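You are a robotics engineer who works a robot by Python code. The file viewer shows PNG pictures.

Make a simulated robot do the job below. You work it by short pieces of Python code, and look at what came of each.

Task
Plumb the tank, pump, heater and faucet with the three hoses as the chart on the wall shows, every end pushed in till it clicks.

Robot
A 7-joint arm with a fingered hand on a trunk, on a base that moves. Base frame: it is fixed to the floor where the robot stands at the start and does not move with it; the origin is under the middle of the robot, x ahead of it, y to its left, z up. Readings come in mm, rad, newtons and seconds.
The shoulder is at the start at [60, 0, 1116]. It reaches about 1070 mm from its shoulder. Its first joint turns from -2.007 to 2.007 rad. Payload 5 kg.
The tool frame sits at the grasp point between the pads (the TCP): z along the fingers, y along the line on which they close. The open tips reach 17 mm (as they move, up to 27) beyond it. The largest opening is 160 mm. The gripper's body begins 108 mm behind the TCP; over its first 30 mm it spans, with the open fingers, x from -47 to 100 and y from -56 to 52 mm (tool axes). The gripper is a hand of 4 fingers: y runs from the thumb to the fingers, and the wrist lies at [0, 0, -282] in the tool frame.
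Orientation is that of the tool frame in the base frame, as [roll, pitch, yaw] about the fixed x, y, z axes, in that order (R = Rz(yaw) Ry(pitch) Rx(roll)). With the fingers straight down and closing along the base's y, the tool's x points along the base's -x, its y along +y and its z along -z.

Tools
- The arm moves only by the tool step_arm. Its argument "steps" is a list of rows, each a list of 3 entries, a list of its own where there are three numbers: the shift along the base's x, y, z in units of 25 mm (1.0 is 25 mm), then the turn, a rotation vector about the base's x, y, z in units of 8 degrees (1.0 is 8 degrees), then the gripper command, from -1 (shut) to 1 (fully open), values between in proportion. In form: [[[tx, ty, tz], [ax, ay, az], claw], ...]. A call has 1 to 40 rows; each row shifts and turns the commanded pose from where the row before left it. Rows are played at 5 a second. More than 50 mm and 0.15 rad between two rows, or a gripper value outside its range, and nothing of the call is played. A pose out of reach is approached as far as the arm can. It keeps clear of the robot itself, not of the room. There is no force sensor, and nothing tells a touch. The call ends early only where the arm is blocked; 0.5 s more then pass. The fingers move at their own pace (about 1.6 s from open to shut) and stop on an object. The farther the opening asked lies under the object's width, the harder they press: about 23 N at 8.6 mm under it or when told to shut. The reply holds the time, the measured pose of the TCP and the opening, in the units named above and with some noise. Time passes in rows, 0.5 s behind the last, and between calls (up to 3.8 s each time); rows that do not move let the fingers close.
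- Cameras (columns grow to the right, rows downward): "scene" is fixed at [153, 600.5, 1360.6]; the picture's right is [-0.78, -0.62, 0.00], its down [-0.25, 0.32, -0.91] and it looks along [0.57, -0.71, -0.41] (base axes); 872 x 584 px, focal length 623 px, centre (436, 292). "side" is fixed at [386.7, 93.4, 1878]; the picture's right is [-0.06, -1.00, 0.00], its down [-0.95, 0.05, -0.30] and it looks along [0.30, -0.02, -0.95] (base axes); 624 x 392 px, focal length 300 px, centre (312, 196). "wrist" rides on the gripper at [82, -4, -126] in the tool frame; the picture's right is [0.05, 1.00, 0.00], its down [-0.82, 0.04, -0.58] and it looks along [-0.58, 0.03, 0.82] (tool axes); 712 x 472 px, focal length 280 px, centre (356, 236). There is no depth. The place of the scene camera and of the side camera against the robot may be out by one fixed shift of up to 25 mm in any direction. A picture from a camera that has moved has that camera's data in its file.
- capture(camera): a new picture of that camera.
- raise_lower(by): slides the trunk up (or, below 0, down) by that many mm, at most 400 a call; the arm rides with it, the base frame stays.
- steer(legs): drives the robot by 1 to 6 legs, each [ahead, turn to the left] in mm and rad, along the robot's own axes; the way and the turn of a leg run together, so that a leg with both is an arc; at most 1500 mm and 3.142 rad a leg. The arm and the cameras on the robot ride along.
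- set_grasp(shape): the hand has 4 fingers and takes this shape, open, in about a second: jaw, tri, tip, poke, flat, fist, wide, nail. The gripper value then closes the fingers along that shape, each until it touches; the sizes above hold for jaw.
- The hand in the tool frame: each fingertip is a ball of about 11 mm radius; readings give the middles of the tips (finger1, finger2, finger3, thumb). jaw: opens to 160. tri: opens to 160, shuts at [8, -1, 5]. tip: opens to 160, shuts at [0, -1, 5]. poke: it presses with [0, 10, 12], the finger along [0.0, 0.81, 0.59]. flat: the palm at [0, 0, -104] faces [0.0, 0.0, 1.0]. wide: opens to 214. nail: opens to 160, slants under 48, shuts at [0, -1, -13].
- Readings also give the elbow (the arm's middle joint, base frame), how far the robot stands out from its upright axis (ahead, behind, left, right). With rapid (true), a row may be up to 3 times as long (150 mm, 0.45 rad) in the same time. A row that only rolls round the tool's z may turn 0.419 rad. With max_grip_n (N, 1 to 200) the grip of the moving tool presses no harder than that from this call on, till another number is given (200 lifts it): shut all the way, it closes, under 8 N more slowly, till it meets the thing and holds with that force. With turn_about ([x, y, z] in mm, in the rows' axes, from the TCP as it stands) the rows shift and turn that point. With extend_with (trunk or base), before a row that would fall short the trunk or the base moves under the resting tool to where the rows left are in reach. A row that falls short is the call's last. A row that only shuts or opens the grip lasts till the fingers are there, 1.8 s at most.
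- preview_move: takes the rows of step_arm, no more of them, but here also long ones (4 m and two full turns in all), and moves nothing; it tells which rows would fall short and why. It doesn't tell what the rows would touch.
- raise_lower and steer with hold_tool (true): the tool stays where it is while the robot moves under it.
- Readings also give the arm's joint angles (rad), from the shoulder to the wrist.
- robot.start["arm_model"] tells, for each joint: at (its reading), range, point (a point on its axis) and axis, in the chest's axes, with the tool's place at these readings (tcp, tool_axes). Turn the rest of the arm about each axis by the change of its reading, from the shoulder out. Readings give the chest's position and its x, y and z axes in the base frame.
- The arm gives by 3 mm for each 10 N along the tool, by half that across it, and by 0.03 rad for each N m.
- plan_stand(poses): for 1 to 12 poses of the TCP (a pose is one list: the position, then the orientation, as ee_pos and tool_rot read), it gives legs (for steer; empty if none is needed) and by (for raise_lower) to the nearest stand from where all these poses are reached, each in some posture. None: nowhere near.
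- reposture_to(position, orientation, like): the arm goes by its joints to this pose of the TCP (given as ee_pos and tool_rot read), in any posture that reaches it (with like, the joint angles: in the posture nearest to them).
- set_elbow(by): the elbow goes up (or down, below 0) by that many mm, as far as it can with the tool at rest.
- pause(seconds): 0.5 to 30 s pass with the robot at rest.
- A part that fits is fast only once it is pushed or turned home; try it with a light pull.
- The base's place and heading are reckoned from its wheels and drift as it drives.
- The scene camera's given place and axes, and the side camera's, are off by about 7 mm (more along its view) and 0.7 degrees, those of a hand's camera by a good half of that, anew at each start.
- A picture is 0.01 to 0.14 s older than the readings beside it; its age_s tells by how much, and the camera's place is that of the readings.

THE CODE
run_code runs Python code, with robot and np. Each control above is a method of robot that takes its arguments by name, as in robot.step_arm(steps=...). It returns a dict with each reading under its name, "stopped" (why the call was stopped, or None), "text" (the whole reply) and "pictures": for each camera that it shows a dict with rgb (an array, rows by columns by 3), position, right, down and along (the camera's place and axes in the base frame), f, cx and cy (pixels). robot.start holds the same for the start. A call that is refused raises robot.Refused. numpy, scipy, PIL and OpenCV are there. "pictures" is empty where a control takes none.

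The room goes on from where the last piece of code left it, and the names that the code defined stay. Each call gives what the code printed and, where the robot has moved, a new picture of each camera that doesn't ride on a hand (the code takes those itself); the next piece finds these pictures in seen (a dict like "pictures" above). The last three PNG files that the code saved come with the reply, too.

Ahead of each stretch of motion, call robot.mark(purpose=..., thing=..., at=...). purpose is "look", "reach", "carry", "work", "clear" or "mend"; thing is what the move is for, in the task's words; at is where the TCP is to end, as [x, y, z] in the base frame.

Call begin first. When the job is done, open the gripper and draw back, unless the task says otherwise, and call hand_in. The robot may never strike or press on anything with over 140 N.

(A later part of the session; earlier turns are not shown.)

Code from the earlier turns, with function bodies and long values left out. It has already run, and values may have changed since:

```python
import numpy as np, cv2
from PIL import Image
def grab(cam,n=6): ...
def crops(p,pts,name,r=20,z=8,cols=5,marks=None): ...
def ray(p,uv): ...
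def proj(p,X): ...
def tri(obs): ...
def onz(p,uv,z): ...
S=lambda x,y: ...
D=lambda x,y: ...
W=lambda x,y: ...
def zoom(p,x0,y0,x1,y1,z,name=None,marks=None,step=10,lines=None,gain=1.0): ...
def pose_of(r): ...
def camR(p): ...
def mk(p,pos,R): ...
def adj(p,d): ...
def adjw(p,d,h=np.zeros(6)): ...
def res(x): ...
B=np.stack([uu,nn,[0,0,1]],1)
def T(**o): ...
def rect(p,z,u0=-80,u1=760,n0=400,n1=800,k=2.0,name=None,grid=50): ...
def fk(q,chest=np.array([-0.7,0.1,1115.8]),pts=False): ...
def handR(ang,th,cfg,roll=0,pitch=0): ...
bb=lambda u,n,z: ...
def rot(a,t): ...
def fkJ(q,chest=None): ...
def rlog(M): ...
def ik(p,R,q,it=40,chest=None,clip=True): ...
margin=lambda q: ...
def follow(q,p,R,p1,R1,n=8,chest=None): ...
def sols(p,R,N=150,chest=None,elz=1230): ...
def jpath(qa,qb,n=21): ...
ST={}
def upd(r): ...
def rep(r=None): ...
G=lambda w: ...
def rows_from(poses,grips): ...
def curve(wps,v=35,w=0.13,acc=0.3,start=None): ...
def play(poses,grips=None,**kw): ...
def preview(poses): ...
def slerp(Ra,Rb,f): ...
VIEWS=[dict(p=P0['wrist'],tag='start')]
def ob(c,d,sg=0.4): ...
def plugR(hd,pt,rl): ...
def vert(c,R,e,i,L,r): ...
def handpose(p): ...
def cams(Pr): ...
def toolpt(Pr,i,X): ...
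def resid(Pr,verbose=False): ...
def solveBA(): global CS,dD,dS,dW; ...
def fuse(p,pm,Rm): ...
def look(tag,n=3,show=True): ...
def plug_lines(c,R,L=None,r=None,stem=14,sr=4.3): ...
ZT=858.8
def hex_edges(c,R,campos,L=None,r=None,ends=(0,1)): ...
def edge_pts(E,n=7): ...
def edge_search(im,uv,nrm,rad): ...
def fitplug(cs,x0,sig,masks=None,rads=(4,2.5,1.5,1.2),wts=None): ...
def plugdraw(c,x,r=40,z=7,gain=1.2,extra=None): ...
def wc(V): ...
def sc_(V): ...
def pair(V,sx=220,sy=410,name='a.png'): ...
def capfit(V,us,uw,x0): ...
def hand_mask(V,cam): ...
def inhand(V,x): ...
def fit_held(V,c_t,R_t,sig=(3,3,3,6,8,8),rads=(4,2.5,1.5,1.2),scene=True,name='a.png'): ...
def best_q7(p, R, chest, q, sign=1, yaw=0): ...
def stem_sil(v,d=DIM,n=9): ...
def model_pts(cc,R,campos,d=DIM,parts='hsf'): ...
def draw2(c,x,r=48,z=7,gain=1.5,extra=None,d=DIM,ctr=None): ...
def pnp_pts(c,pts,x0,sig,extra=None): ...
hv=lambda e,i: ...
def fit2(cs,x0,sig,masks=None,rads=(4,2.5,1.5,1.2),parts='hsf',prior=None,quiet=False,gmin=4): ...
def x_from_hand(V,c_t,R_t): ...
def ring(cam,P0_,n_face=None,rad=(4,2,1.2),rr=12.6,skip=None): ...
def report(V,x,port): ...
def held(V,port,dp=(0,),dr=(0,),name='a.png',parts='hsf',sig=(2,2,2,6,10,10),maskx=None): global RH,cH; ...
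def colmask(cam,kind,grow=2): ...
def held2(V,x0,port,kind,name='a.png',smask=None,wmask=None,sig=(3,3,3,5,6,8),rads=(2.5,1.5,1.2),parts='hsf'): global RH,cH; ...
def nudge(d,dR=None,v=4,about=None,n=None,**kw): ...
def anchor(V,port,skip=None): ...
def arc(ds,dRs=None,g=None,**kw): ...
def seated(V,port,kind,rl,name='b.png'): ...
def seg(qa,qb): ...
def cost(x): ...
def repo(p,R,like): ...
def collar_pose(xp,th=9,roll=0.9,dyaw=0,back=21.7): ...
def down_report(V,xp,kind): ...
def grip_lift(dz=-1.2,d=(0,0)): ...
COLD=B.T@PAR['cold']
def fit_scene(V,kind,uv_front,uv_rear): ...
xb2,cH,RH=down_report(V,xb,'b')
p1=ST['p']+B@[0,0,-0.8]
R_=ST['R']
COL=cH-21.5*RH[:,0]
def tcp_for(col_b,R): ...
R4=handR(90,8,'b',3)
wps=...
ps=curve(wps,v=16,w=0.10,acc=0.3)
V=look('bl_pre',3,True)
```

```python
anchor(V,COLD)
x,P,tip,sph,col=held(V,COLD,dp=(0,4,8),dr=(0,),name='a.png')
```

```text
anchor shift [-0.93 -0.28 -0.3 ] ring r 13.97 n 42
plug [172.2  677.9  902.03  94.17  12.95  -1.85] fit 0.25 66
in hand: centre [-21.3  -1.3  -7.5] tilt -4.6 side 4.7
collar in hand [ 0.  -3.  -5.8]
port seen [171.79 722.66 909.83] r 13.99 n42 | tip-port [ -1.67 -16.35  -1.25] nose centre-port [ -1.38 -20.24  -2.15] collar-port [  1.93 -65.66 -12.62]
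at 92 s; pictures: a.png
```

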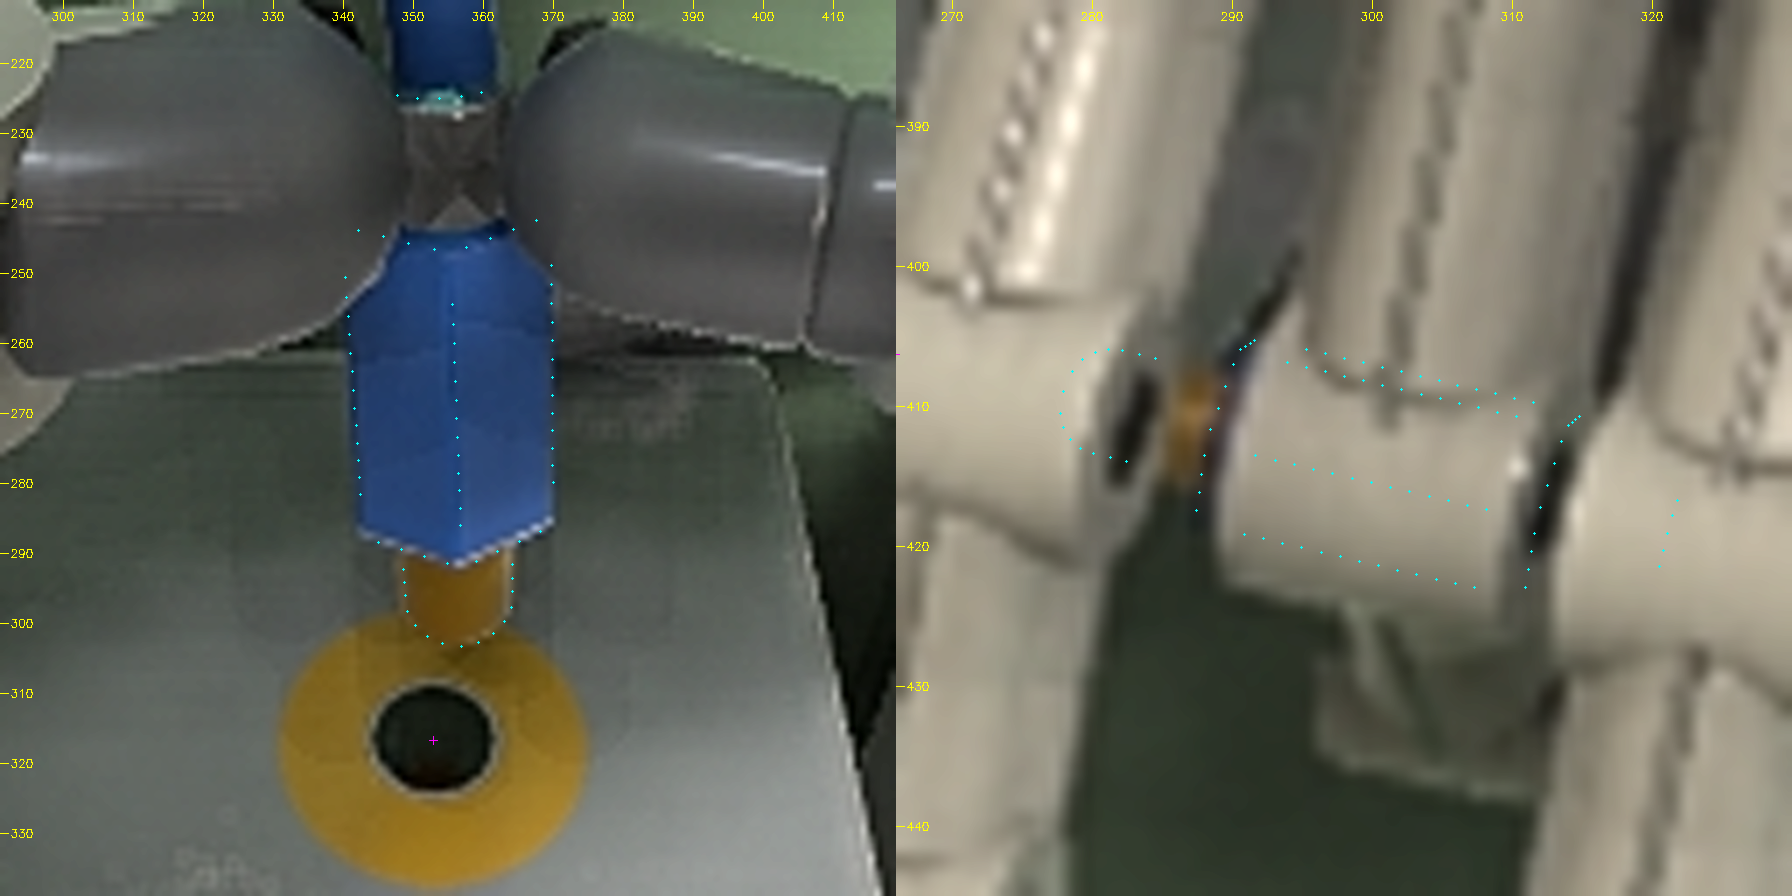

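```python
s_=sc_(V);im=s_['rgb'].astype(float)
for xx in (286,287):
    colv=im[402:421,xx];print(xx,[(402+i,int(v[0]-v[2])) for i,v in enumerate(colv)])
a=B.T@plugR(*np.radians(x[3:]))[:,0]
for s in (14.7,17,19,22): print(s,proj(s_,B@(x[:3]+a*s)).round(2))
print(proj(s_,B@COLD))
c=wc(V);ray=B.T@(B@sph-c['position']);ray/=np.linalg.norm(ray);print(ray,proj(s_,B@(x[:3]+a*19+ray))-proj(s_,B@(x[:3]+a*19)))
```

```text
286 [(402, 7), (403, 6), (404, 5), (405, 6), (406, 11), (407, 18), (408, 29), (409, 38), (410, 43), (411, 43), (412, 40), (413, 35), (414, 28), (415, 17), (416, 6), (417, 1), (418, 0), (419, 2), (420, 3)]
287 [(402, 4), (403, 3), (404, 3), (405, 5), (406, 10), (407, 22), (408, 36), (409, 46), (410, 47), (411, 41), (412, 33), (413, 27), (414, 21), (415, 12), (416, 4), (417, -1), (418, -1), (419, 2), (420, 3)]
14.7 [289.64 411.7 ]
17 [287.82 411.28]
19 [286.24 410.9 ]
22 [283.86 410.35]
[265.958 406.255]
[-0.066  0.821 -0.567] [-0.607  0.356]
at 92 s; pictures: none, as the robot has not moved
```

```python
COL=cH-21.5*RH[:,0]+np.array([-0.7,0,1.1])
robot.mark(purpose='work',thing='push blue hose end into heater COLD',at=list(np.round(ST['p']+B@[0,29,12],1)))
arc([[0.6,4,0.9],[1.2,9,1.7],[1.4,12,1.9],[1.4,13.4,1.9]])
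V=look('bl_mouth',3,False);anchor(V,COLD,skip=None)
x,P,tip,sph,col=held(V,COLD,dp=(0,3),dr=(0,),name='a.png')
```

```text
t 92.8 stopped None bench [171.4 672.1 895.8] meas-cmd [-0.4  0.4  1. ] rot(deg) [ 0.09 -0.13  0.13] w 5.1
  q [-0.661, 0.958, -0.572, 1.59, -2.054, -0.853, 0.935] tips [[30.2, 97.8, 3.7], [0.5, 12.3, -12.6], [-29.7, 94.1, 3.6], [-0.3, -17.2, -13.2]] chest z 1231.1
view 32 fused-cmd [0.34 0.19 1.02] [ 0.09 -0.11  0.06]
anchor shift [-0.92 -0.74 -1.13] ring r 13.94 n 38
plug [173.06 690.82 905.35  93.76  12.91  -1.64] fit 0.24 68
in hand: centre [-21.   -1.3  -7.9] tilt -4.7 side 4.3
collar in hand [ 0.4 -2.9 -6.2]
port seen [171.79 722.66 909.82] r 14.01 n38 | tip-port [-0.6  -3.41  2.06] nose centre-port [-0.35 -7.3   1.16] collar-port [  2.64 -52.75  -9.28]
at 93 s; pictures: scene, side, a.png
```

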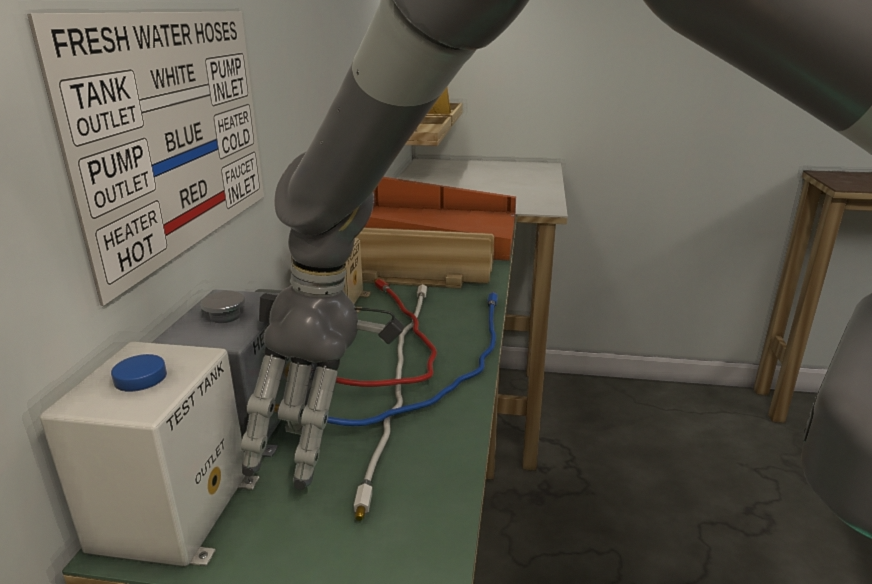

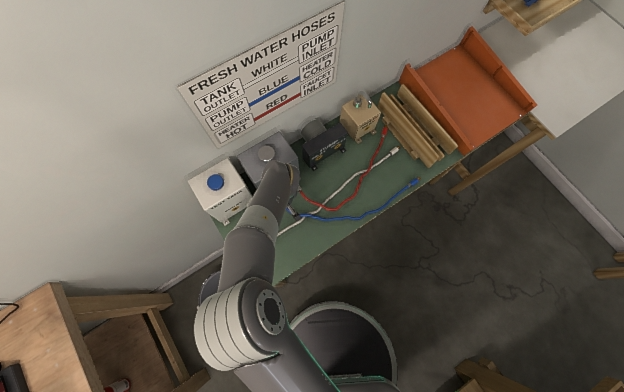

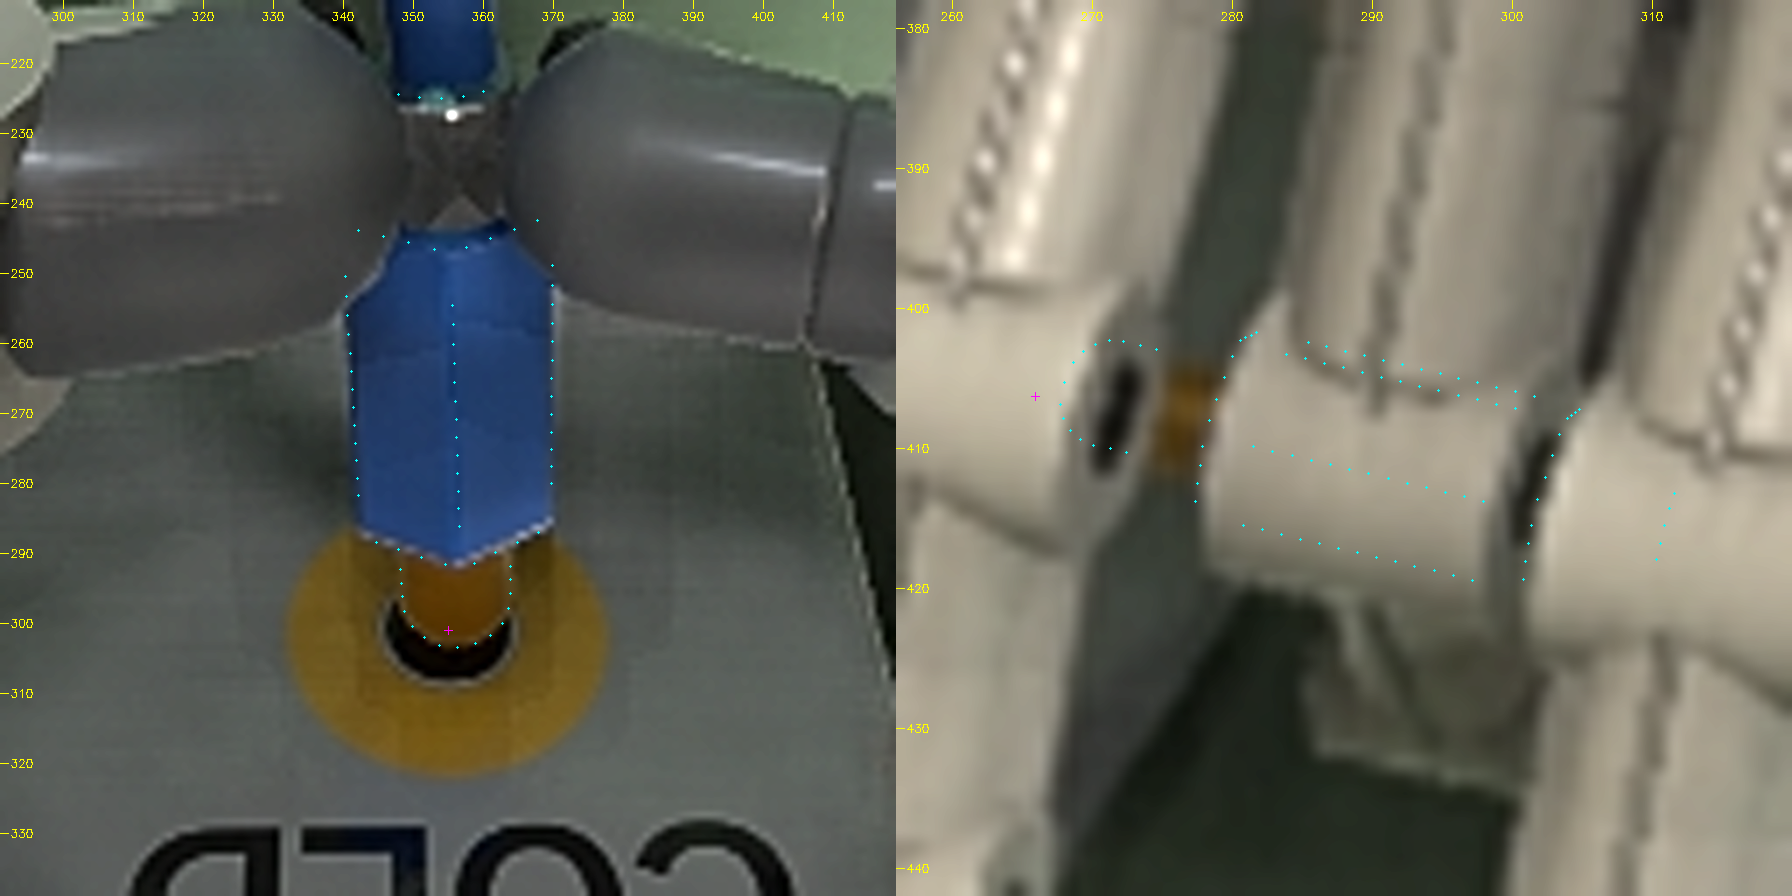

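```python
COL=cH-21.5*RH[:,0]+np.array([-1.0,0,1.5])
arc([[0.3,3,0],[0.4,6,0.3],[0.2,7.5,2.0],[-0.6,8.3,5],[-1.6,9.2,8],[-2.4,10,10.3]],[[0,0,a] for a in (0,0,1,2,3,4)])
V=look('bl_in',3,False);anchor(V,COLD)
x,P,tip,sph,col=held(V,COLD,dp=(-6,-10,-13),dr=(0,),name='a.png',parts='hf')
```

```text
t 94.4 stopped None bench [170.4 678.5 905.4] meas-cmd [ 1.  -2.9  0.3] rot(deg) [-0.24 -0.26 -0.33] w 4.9
  q [-0.658, 0.956, -0.572, 1.553, -2.073, -0.897, 0.922] tips [[30.2, 97.8, 3.7], [0.5, 12.3, -12.6], [-29.7, 94.1, 3.6], [0.1, -17.6, -13.9]] chest z 1231.1
view 33 fused-cmd [ 1.54 -2.91 -0.56] [-0.26 -0.19 -0.32]
anchor shift [-0.63 -0.41 -0.36] ring r 13.95 n 36
plug [172.76 698.12 910.5   91.84   2.61   0.12] fit 0.23 57
in hand: centre [-20.5  -3.4  -3.8] tilt 5.0 side -1.7
collar in hand [ 1.  -2.8 -5.7]
port seen [171.79 722.66 909.83] r 13.99 n36 | tip-port [0.03 4.63 2.01] nose centre-port [0.16 0.64 1.83] collar-port [  1.65 -46.01  -0.31]
at 94 s; pictures: scene, side, a.png
```

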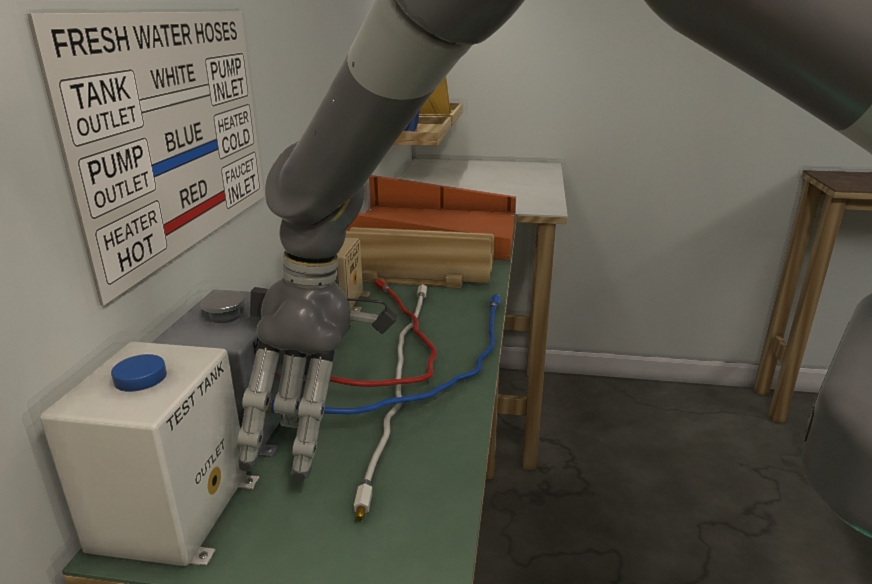

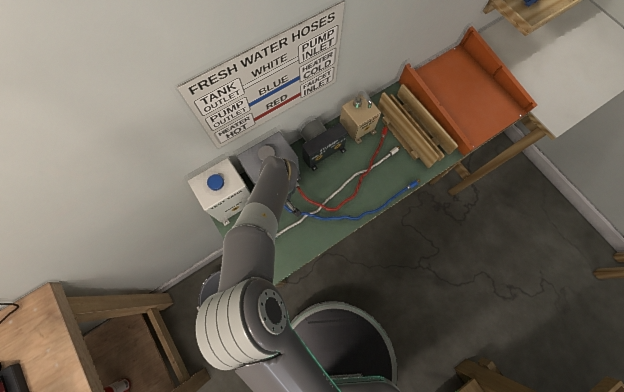

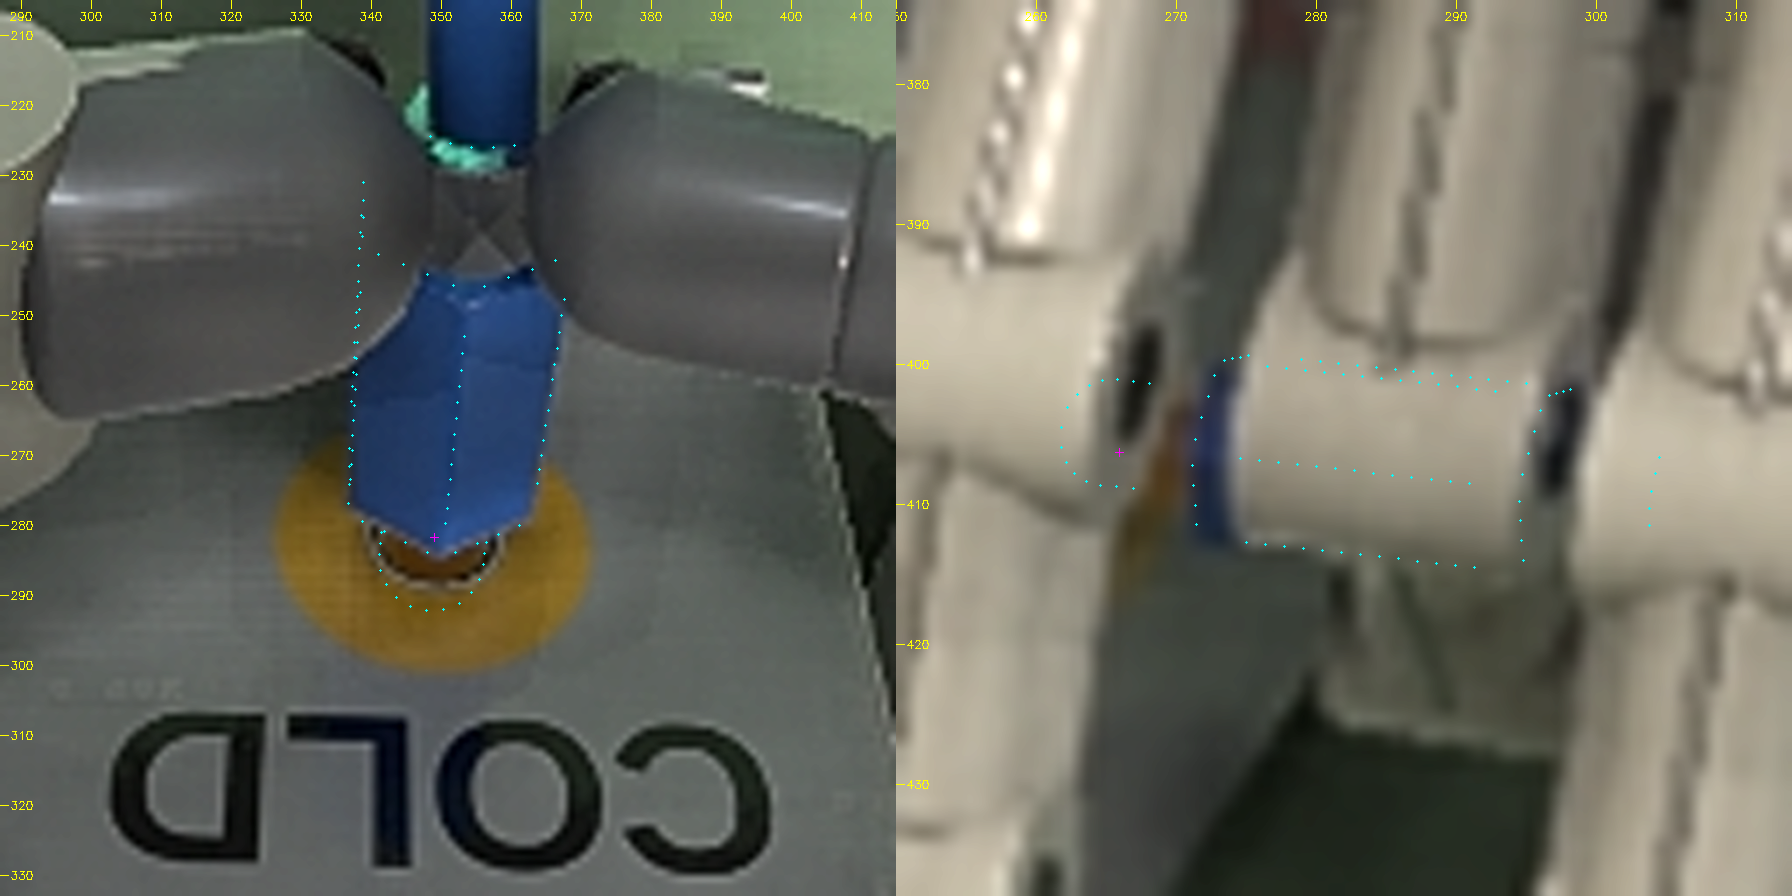

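```python
zoom(V['p'],0,0,712,472,2,'w.png',step=50,gain=1.3)
zoom(V['scene'],200,330,400,500,6,'a.png',gain=1.4)
for v in VIEWS[18:]:
    t,R=handpose(v['p']);print(v['tag'],(B.T@v['cmd'][0]).round(1),(B.T@(t-v['cmd'][0])).round(2),np.degrees(B.T@rlog(R@v['cmd'][1].T)).round(2))
```

```text
hot2 [249.4 658.  891.2] [ 1.34 -1.11 -1.09] [-0.12  0.14 -0.12]
hot3 [248.  668.  899.5] [-0.52 -1.42 -0.73] [-0.16  0.07 -0.15]
hot4 [249.5 676.8 901.7] [ 0.49 -1.91 -0.46] [-0.1   0.13 -0.14]
hot5 [247.8 681.6 909.1] [ 1.41 -4.06 -0.98] [-0.1   0.01 -0.54]
hot6 [247.4 692.  909.5] [ 3.49 -7.04 -1.12] [-0.43  0.17 -0.58]
hot7 [244.9 694.  910.3] [ 5.65 -8.98 -1.53] [-0.52  0.03 -0.97]
hot8 [248.9 681.  909.3] [ 0.47 -1.66  0.68] [ 0.16  0.21 -0.22]
BLpre [ 86. 482. 975.] [ 0.09  1.27 -2.  ] [-0.01 -0.11  0.04]
BLdown [ 74.9 484.6 859.4] [-0.36 -0.12  0.41] [-0.24 -0.02 -0.34]
cold1 [170.4 655.4 894.4] [ 0.3   0.18 -1.72] [-0.18  0.2  -0.16]
BLdown2 [ 73.6 492.5 864.4] [ 0.64  0.06 -0.8 ] [-0.14 -0.2   0.01]
x [ 73.6 492.5 864.4] [ 0.64  0.06 -0.8 ] [-0.14 -0.2   0.01]
bl_lift2 [ 73.6 492.5 887.6] [-0.07 -0.4   0.09] [-0.05 -0.15 -0.17]
bl_pre [170.4 658.3 892.9] [ 0.03 -0.44 -1.18] [ 0.12 -0.06  0.05]
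bl_mouth [171.8 671.7 894.8] [-0.58 -0.55 -0.11] [ 0.09 -0.11  0.06]
bl_in [169.4 681.5 905.1] [ 0.91 -3.32 -0.92] [-0.26 -0.19 -0.32]
at 94 s; pictures: w.png, a.png
```

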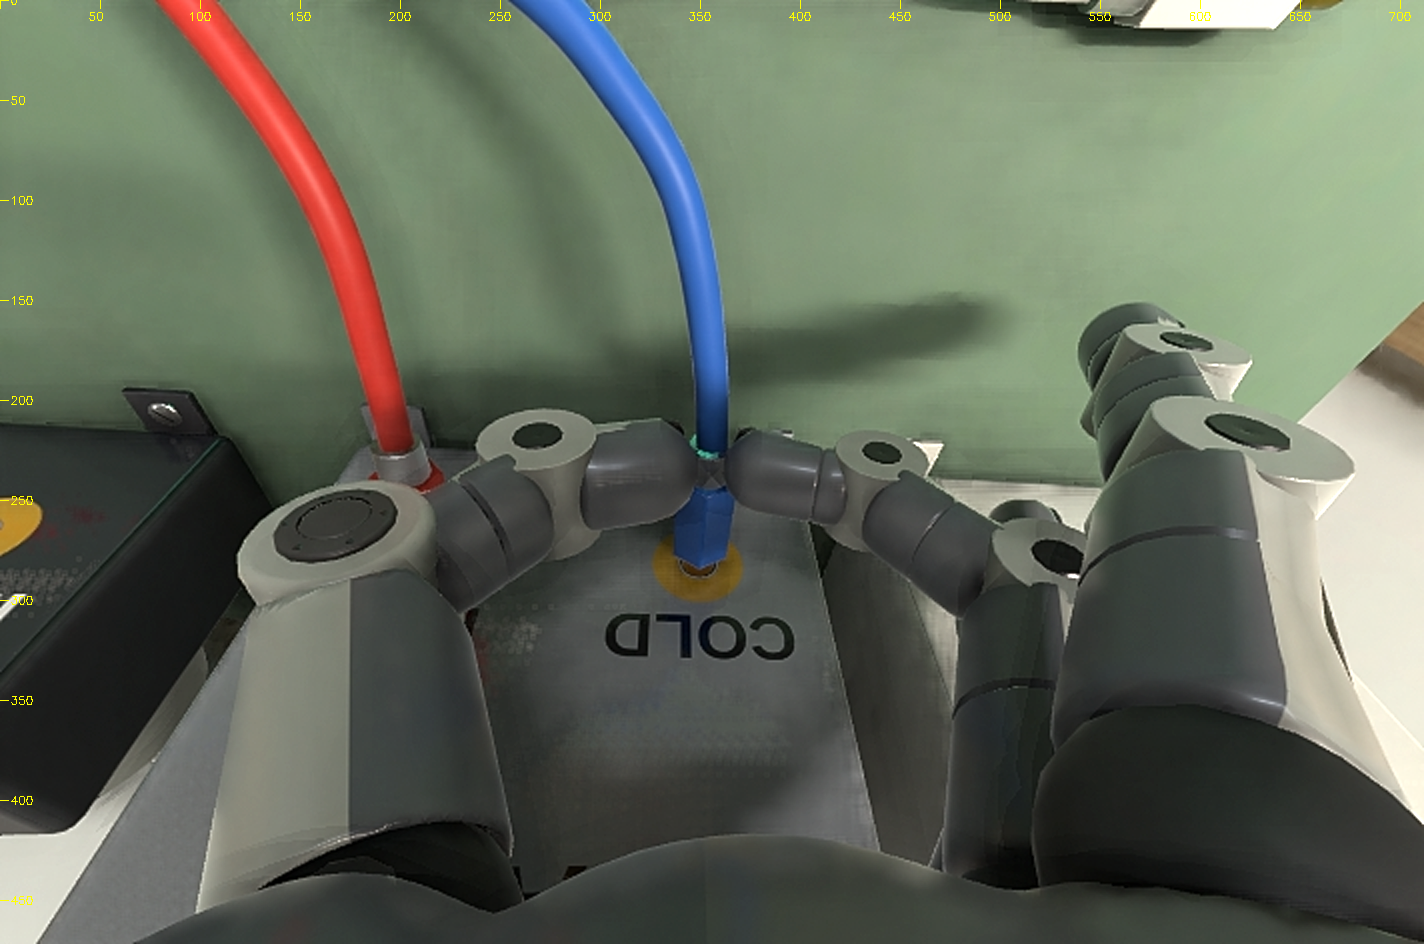

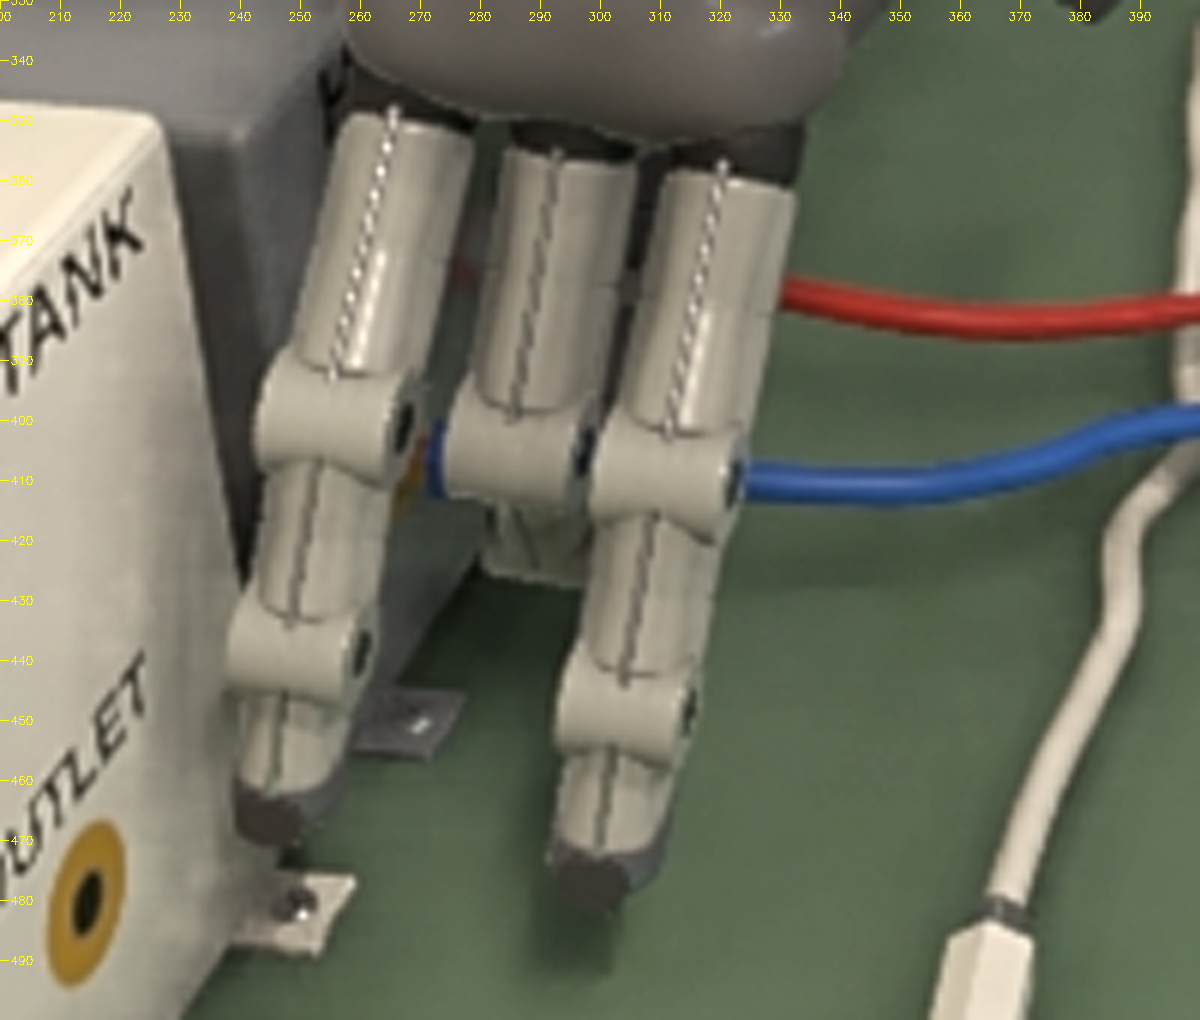

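```python
arc([[-0.8,2.5,0.5],[-1.5,5.5,1.0],[-2.1,8.5,1.2],[-2.6,11,1.2],[-2.8,12.3,1.2]],[[0,0,a] for a in (0.2,0.4,0.6,0.8,1)],max_grip_n=10)
V=look('bl_home',3,False)
x=seated(V,COLD,'b',0)
```

```text
t 95.5 stopped None bench [169.4 689.1 905.4] meas-cmd [ 2.8 -4.6 -0.9] rot(deg) [-0.24 -0.21 -0.24] w 5.4
  q [-0.653, 0.976, -0.571, 1.513, -2.077, -0.92, 0.935] tips [[29.9, 94.7, 3.7], [-0.2, 11.6, -12.5], [-29.7, 94.1, 3.6], [0.1, -17.6, -13.9]] chest z 1231.3
view 34 fused-cmd [ 2.63 -5.38 -1.81] [-0.2  -0.14 -0.27]
anchor shift [ 0.06 -0.49 -0.53] ring r 13.94 n 26
plug [172.1  707.44 909.99  90.98   1.54   2.32] sd [0.15 0.42 0.37 0.63 0.44 1.43] rms 0.45 53
in hand: centre [-20.   -4.1  -3.6] tilt 6.1 side -3.6
collar in hand [ 1.4 -2.7 -5.9]
port seen [171.8  722.66 909.83] r 13.99 n26 | tip-port [-0.2  13.98  0.95] nose centre-port [-0.13  9.99  0.84] collar-port [  0.67 -36.72  -0.42]
GAP 0.51
at 96 s; pictures: scene, side, b.png
```

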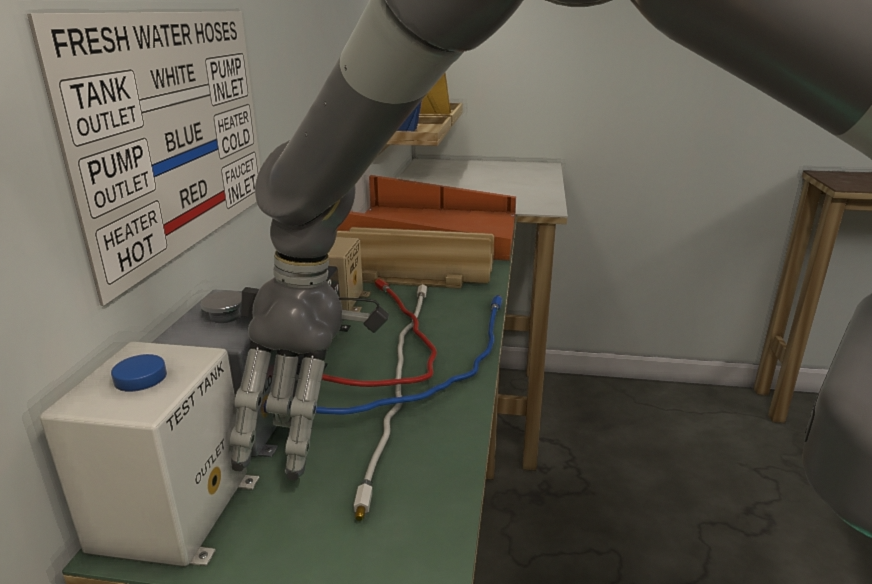

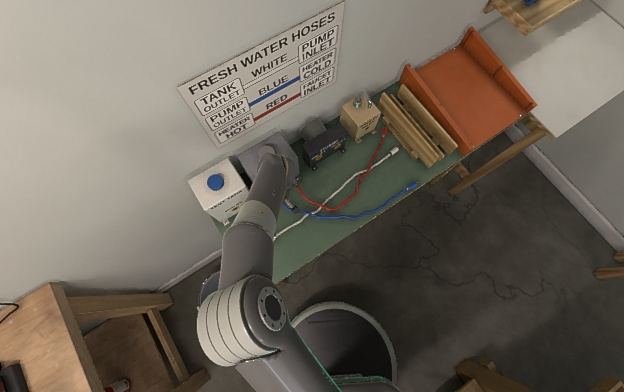

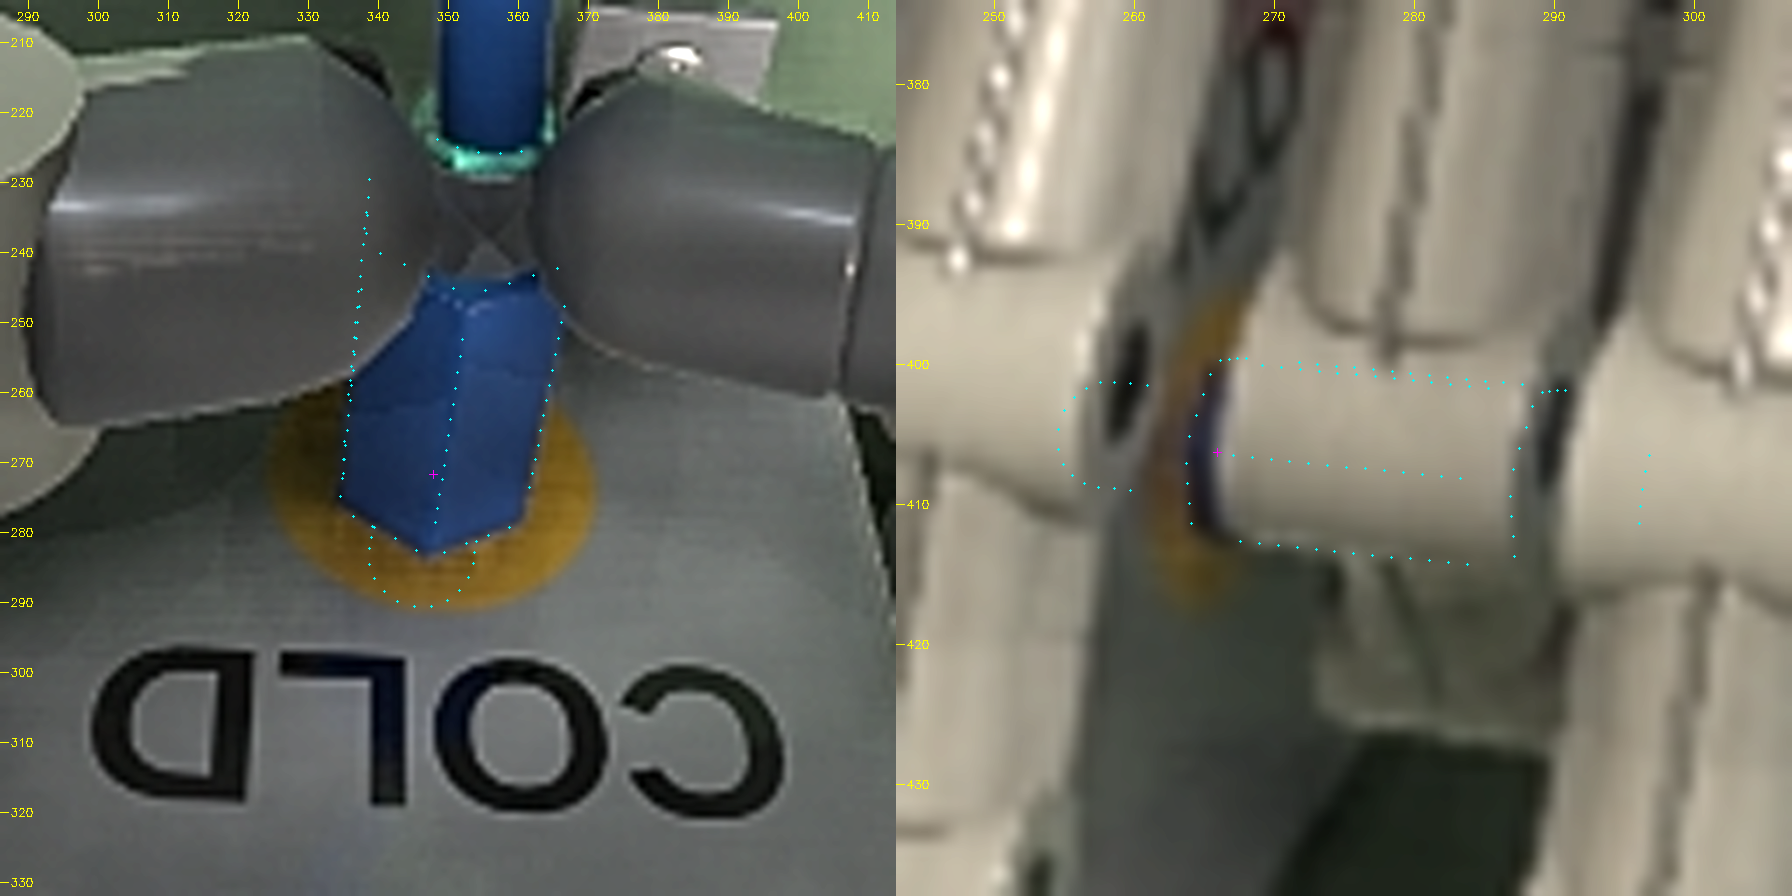

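```python
arc([[-0.5,2,0.3],[-0.5,2,0.3],[0.5,-2,0],[1.8,-6,-0.3],[2.6,-9,-0.5],[2.8,-11,-0.5]])
V=look('bl_pull',3,False)
x=seated(V,COLD,'b',2)
```

```text
t 97.0 stopped None bench [169.1 685.9 905.2] meas-cmd [-0.3  3.1 -0.6] rot(deg) [ 0.22 -0.17 -0.12] w 4.8
  q [-0.653, 0.962, -0.569, 1.538, -2.072, -0.901, 0.909] tips [[29.9, 94.7, 3.7], [0.4, 9.8, -12.9], [-29.7, 94.1, 3.6], [-0.1, -17.8, -12.4]] chest z 1230.7
view 35 fused-cmd [-0.44  3.42 -0.56] [ 0.23 -0.1  -0.07]
anchor shift [-0.12 -0.7  -0.84] ring r 13.92 n 30
plug [172.   707.64 909.6   90.4    3.07   2.9 ] sd [0.12 0.33 0.28 0.57 0.54 1.13] rms 0.43 65
in hand: centre [-22.4  -4.8  -2.3] tilt 4.9 side -4.4
collar in hand [-1.  -3.1 -4.2]
port seen [171.79 722.66 909.83] r 14.00 n30 | tip-port [-0.   14.16  1.34] nose centre-port [ 0.03 10.17  1.12] collar-port [  0.35 -36.49  -1.38]
GAP 0.32
at 97 s; pictures: scene, side, b.png
```

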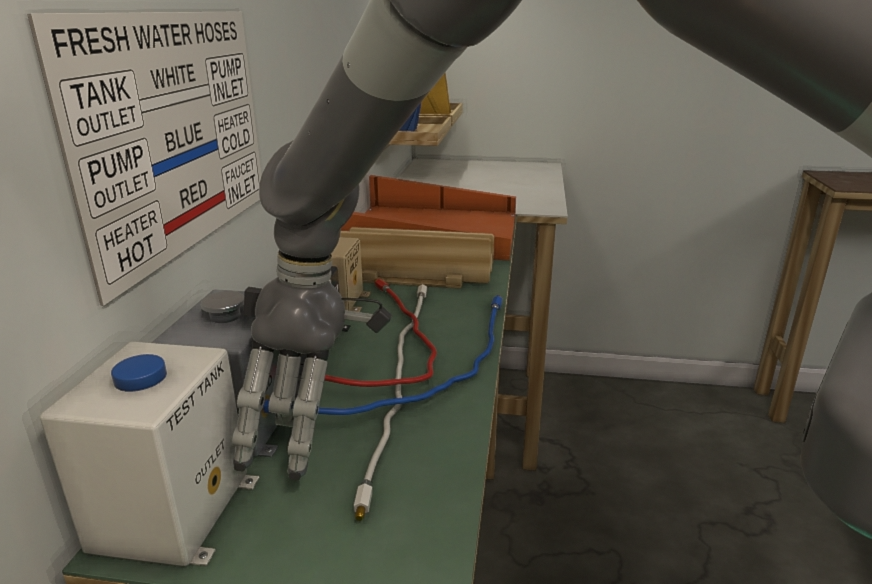

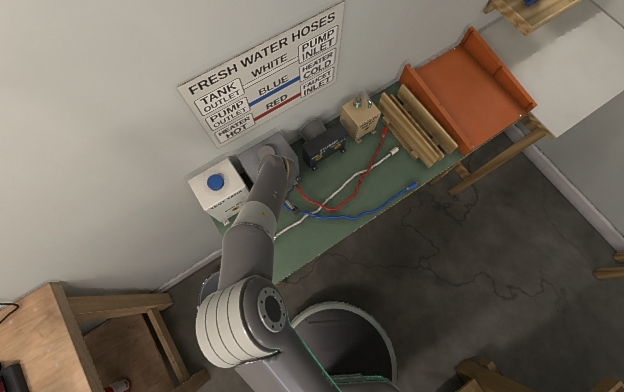

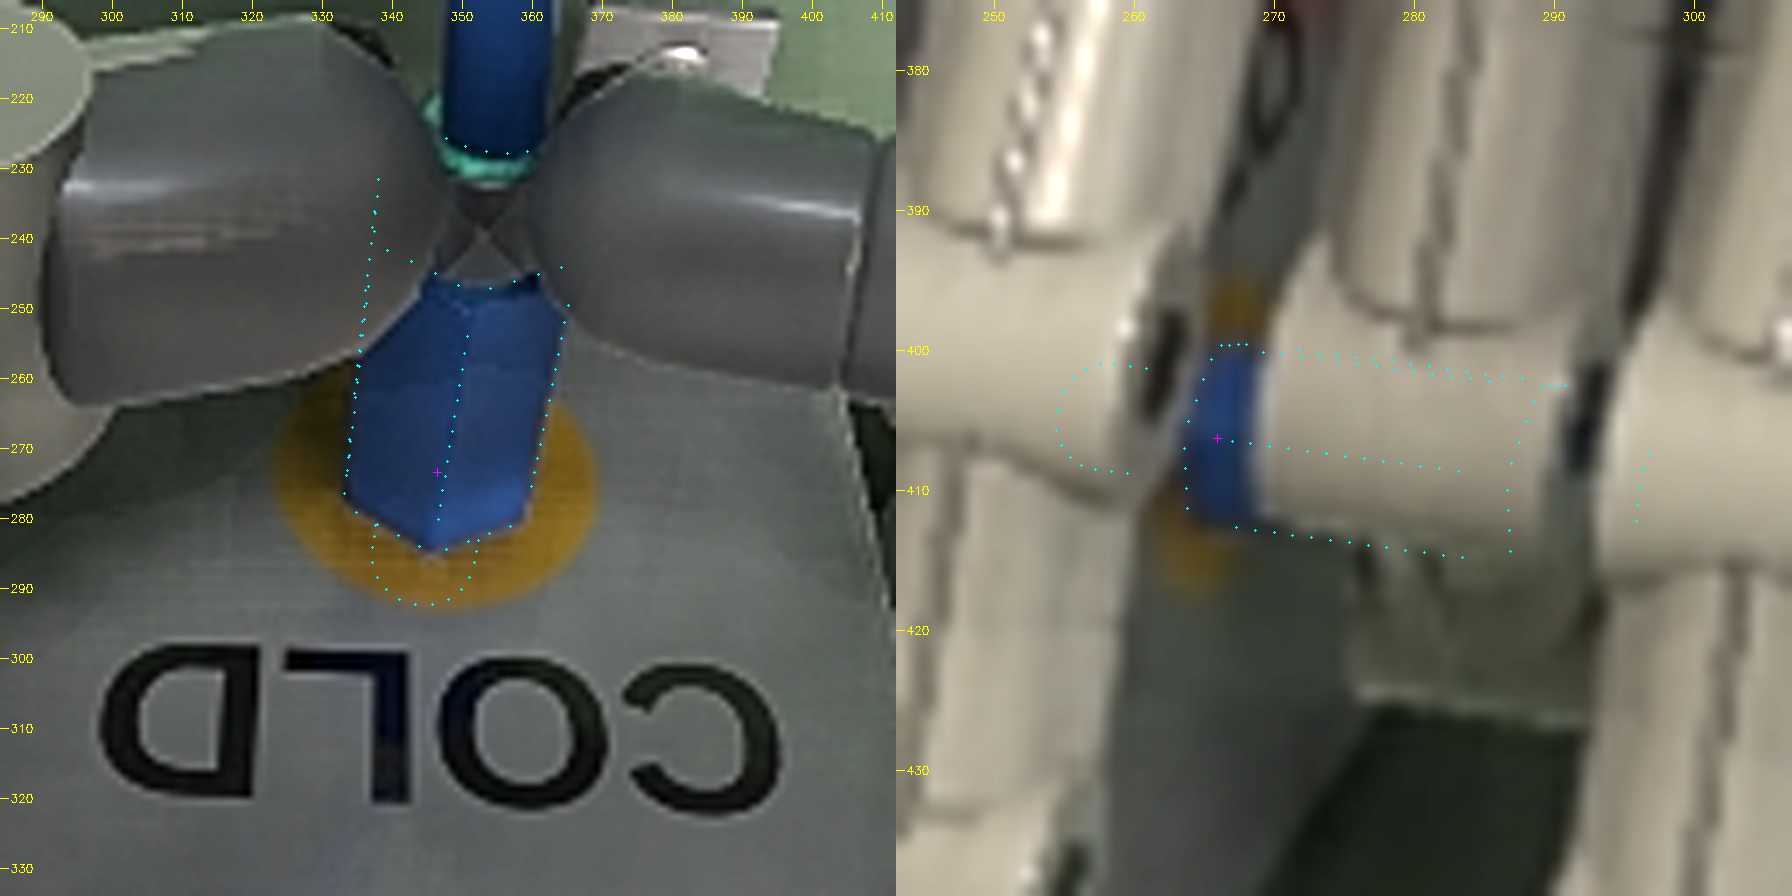

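```python
xw=fit2([sc_(V)],np.r_[75.7,574,ZT+8.8,193,0,10],[3,3,0.3,6,0.5,15],masks=[colmask(sc_(V),'w')])[0]
Image.fromarray(draw2(sc_(V),xw,r=32,z=14)).save('a.png')
sd=grab('side',5)
Image.fromarray(np.vstack([rect(sc_(V),ZT+5,k=1.8),rect(dict(CS['side'],rgb=sd['rgb']),ZT+5,k=1.8)])).save('b.png')
```

```text
plug [ 77.16 576.04 867.64 186.17  -0.18  -0.08] sd [0.45 0.15 0.3  0.45 0.46 1.23] rms 0.6 76
at 97 s; pictures: a.png, b.png
```

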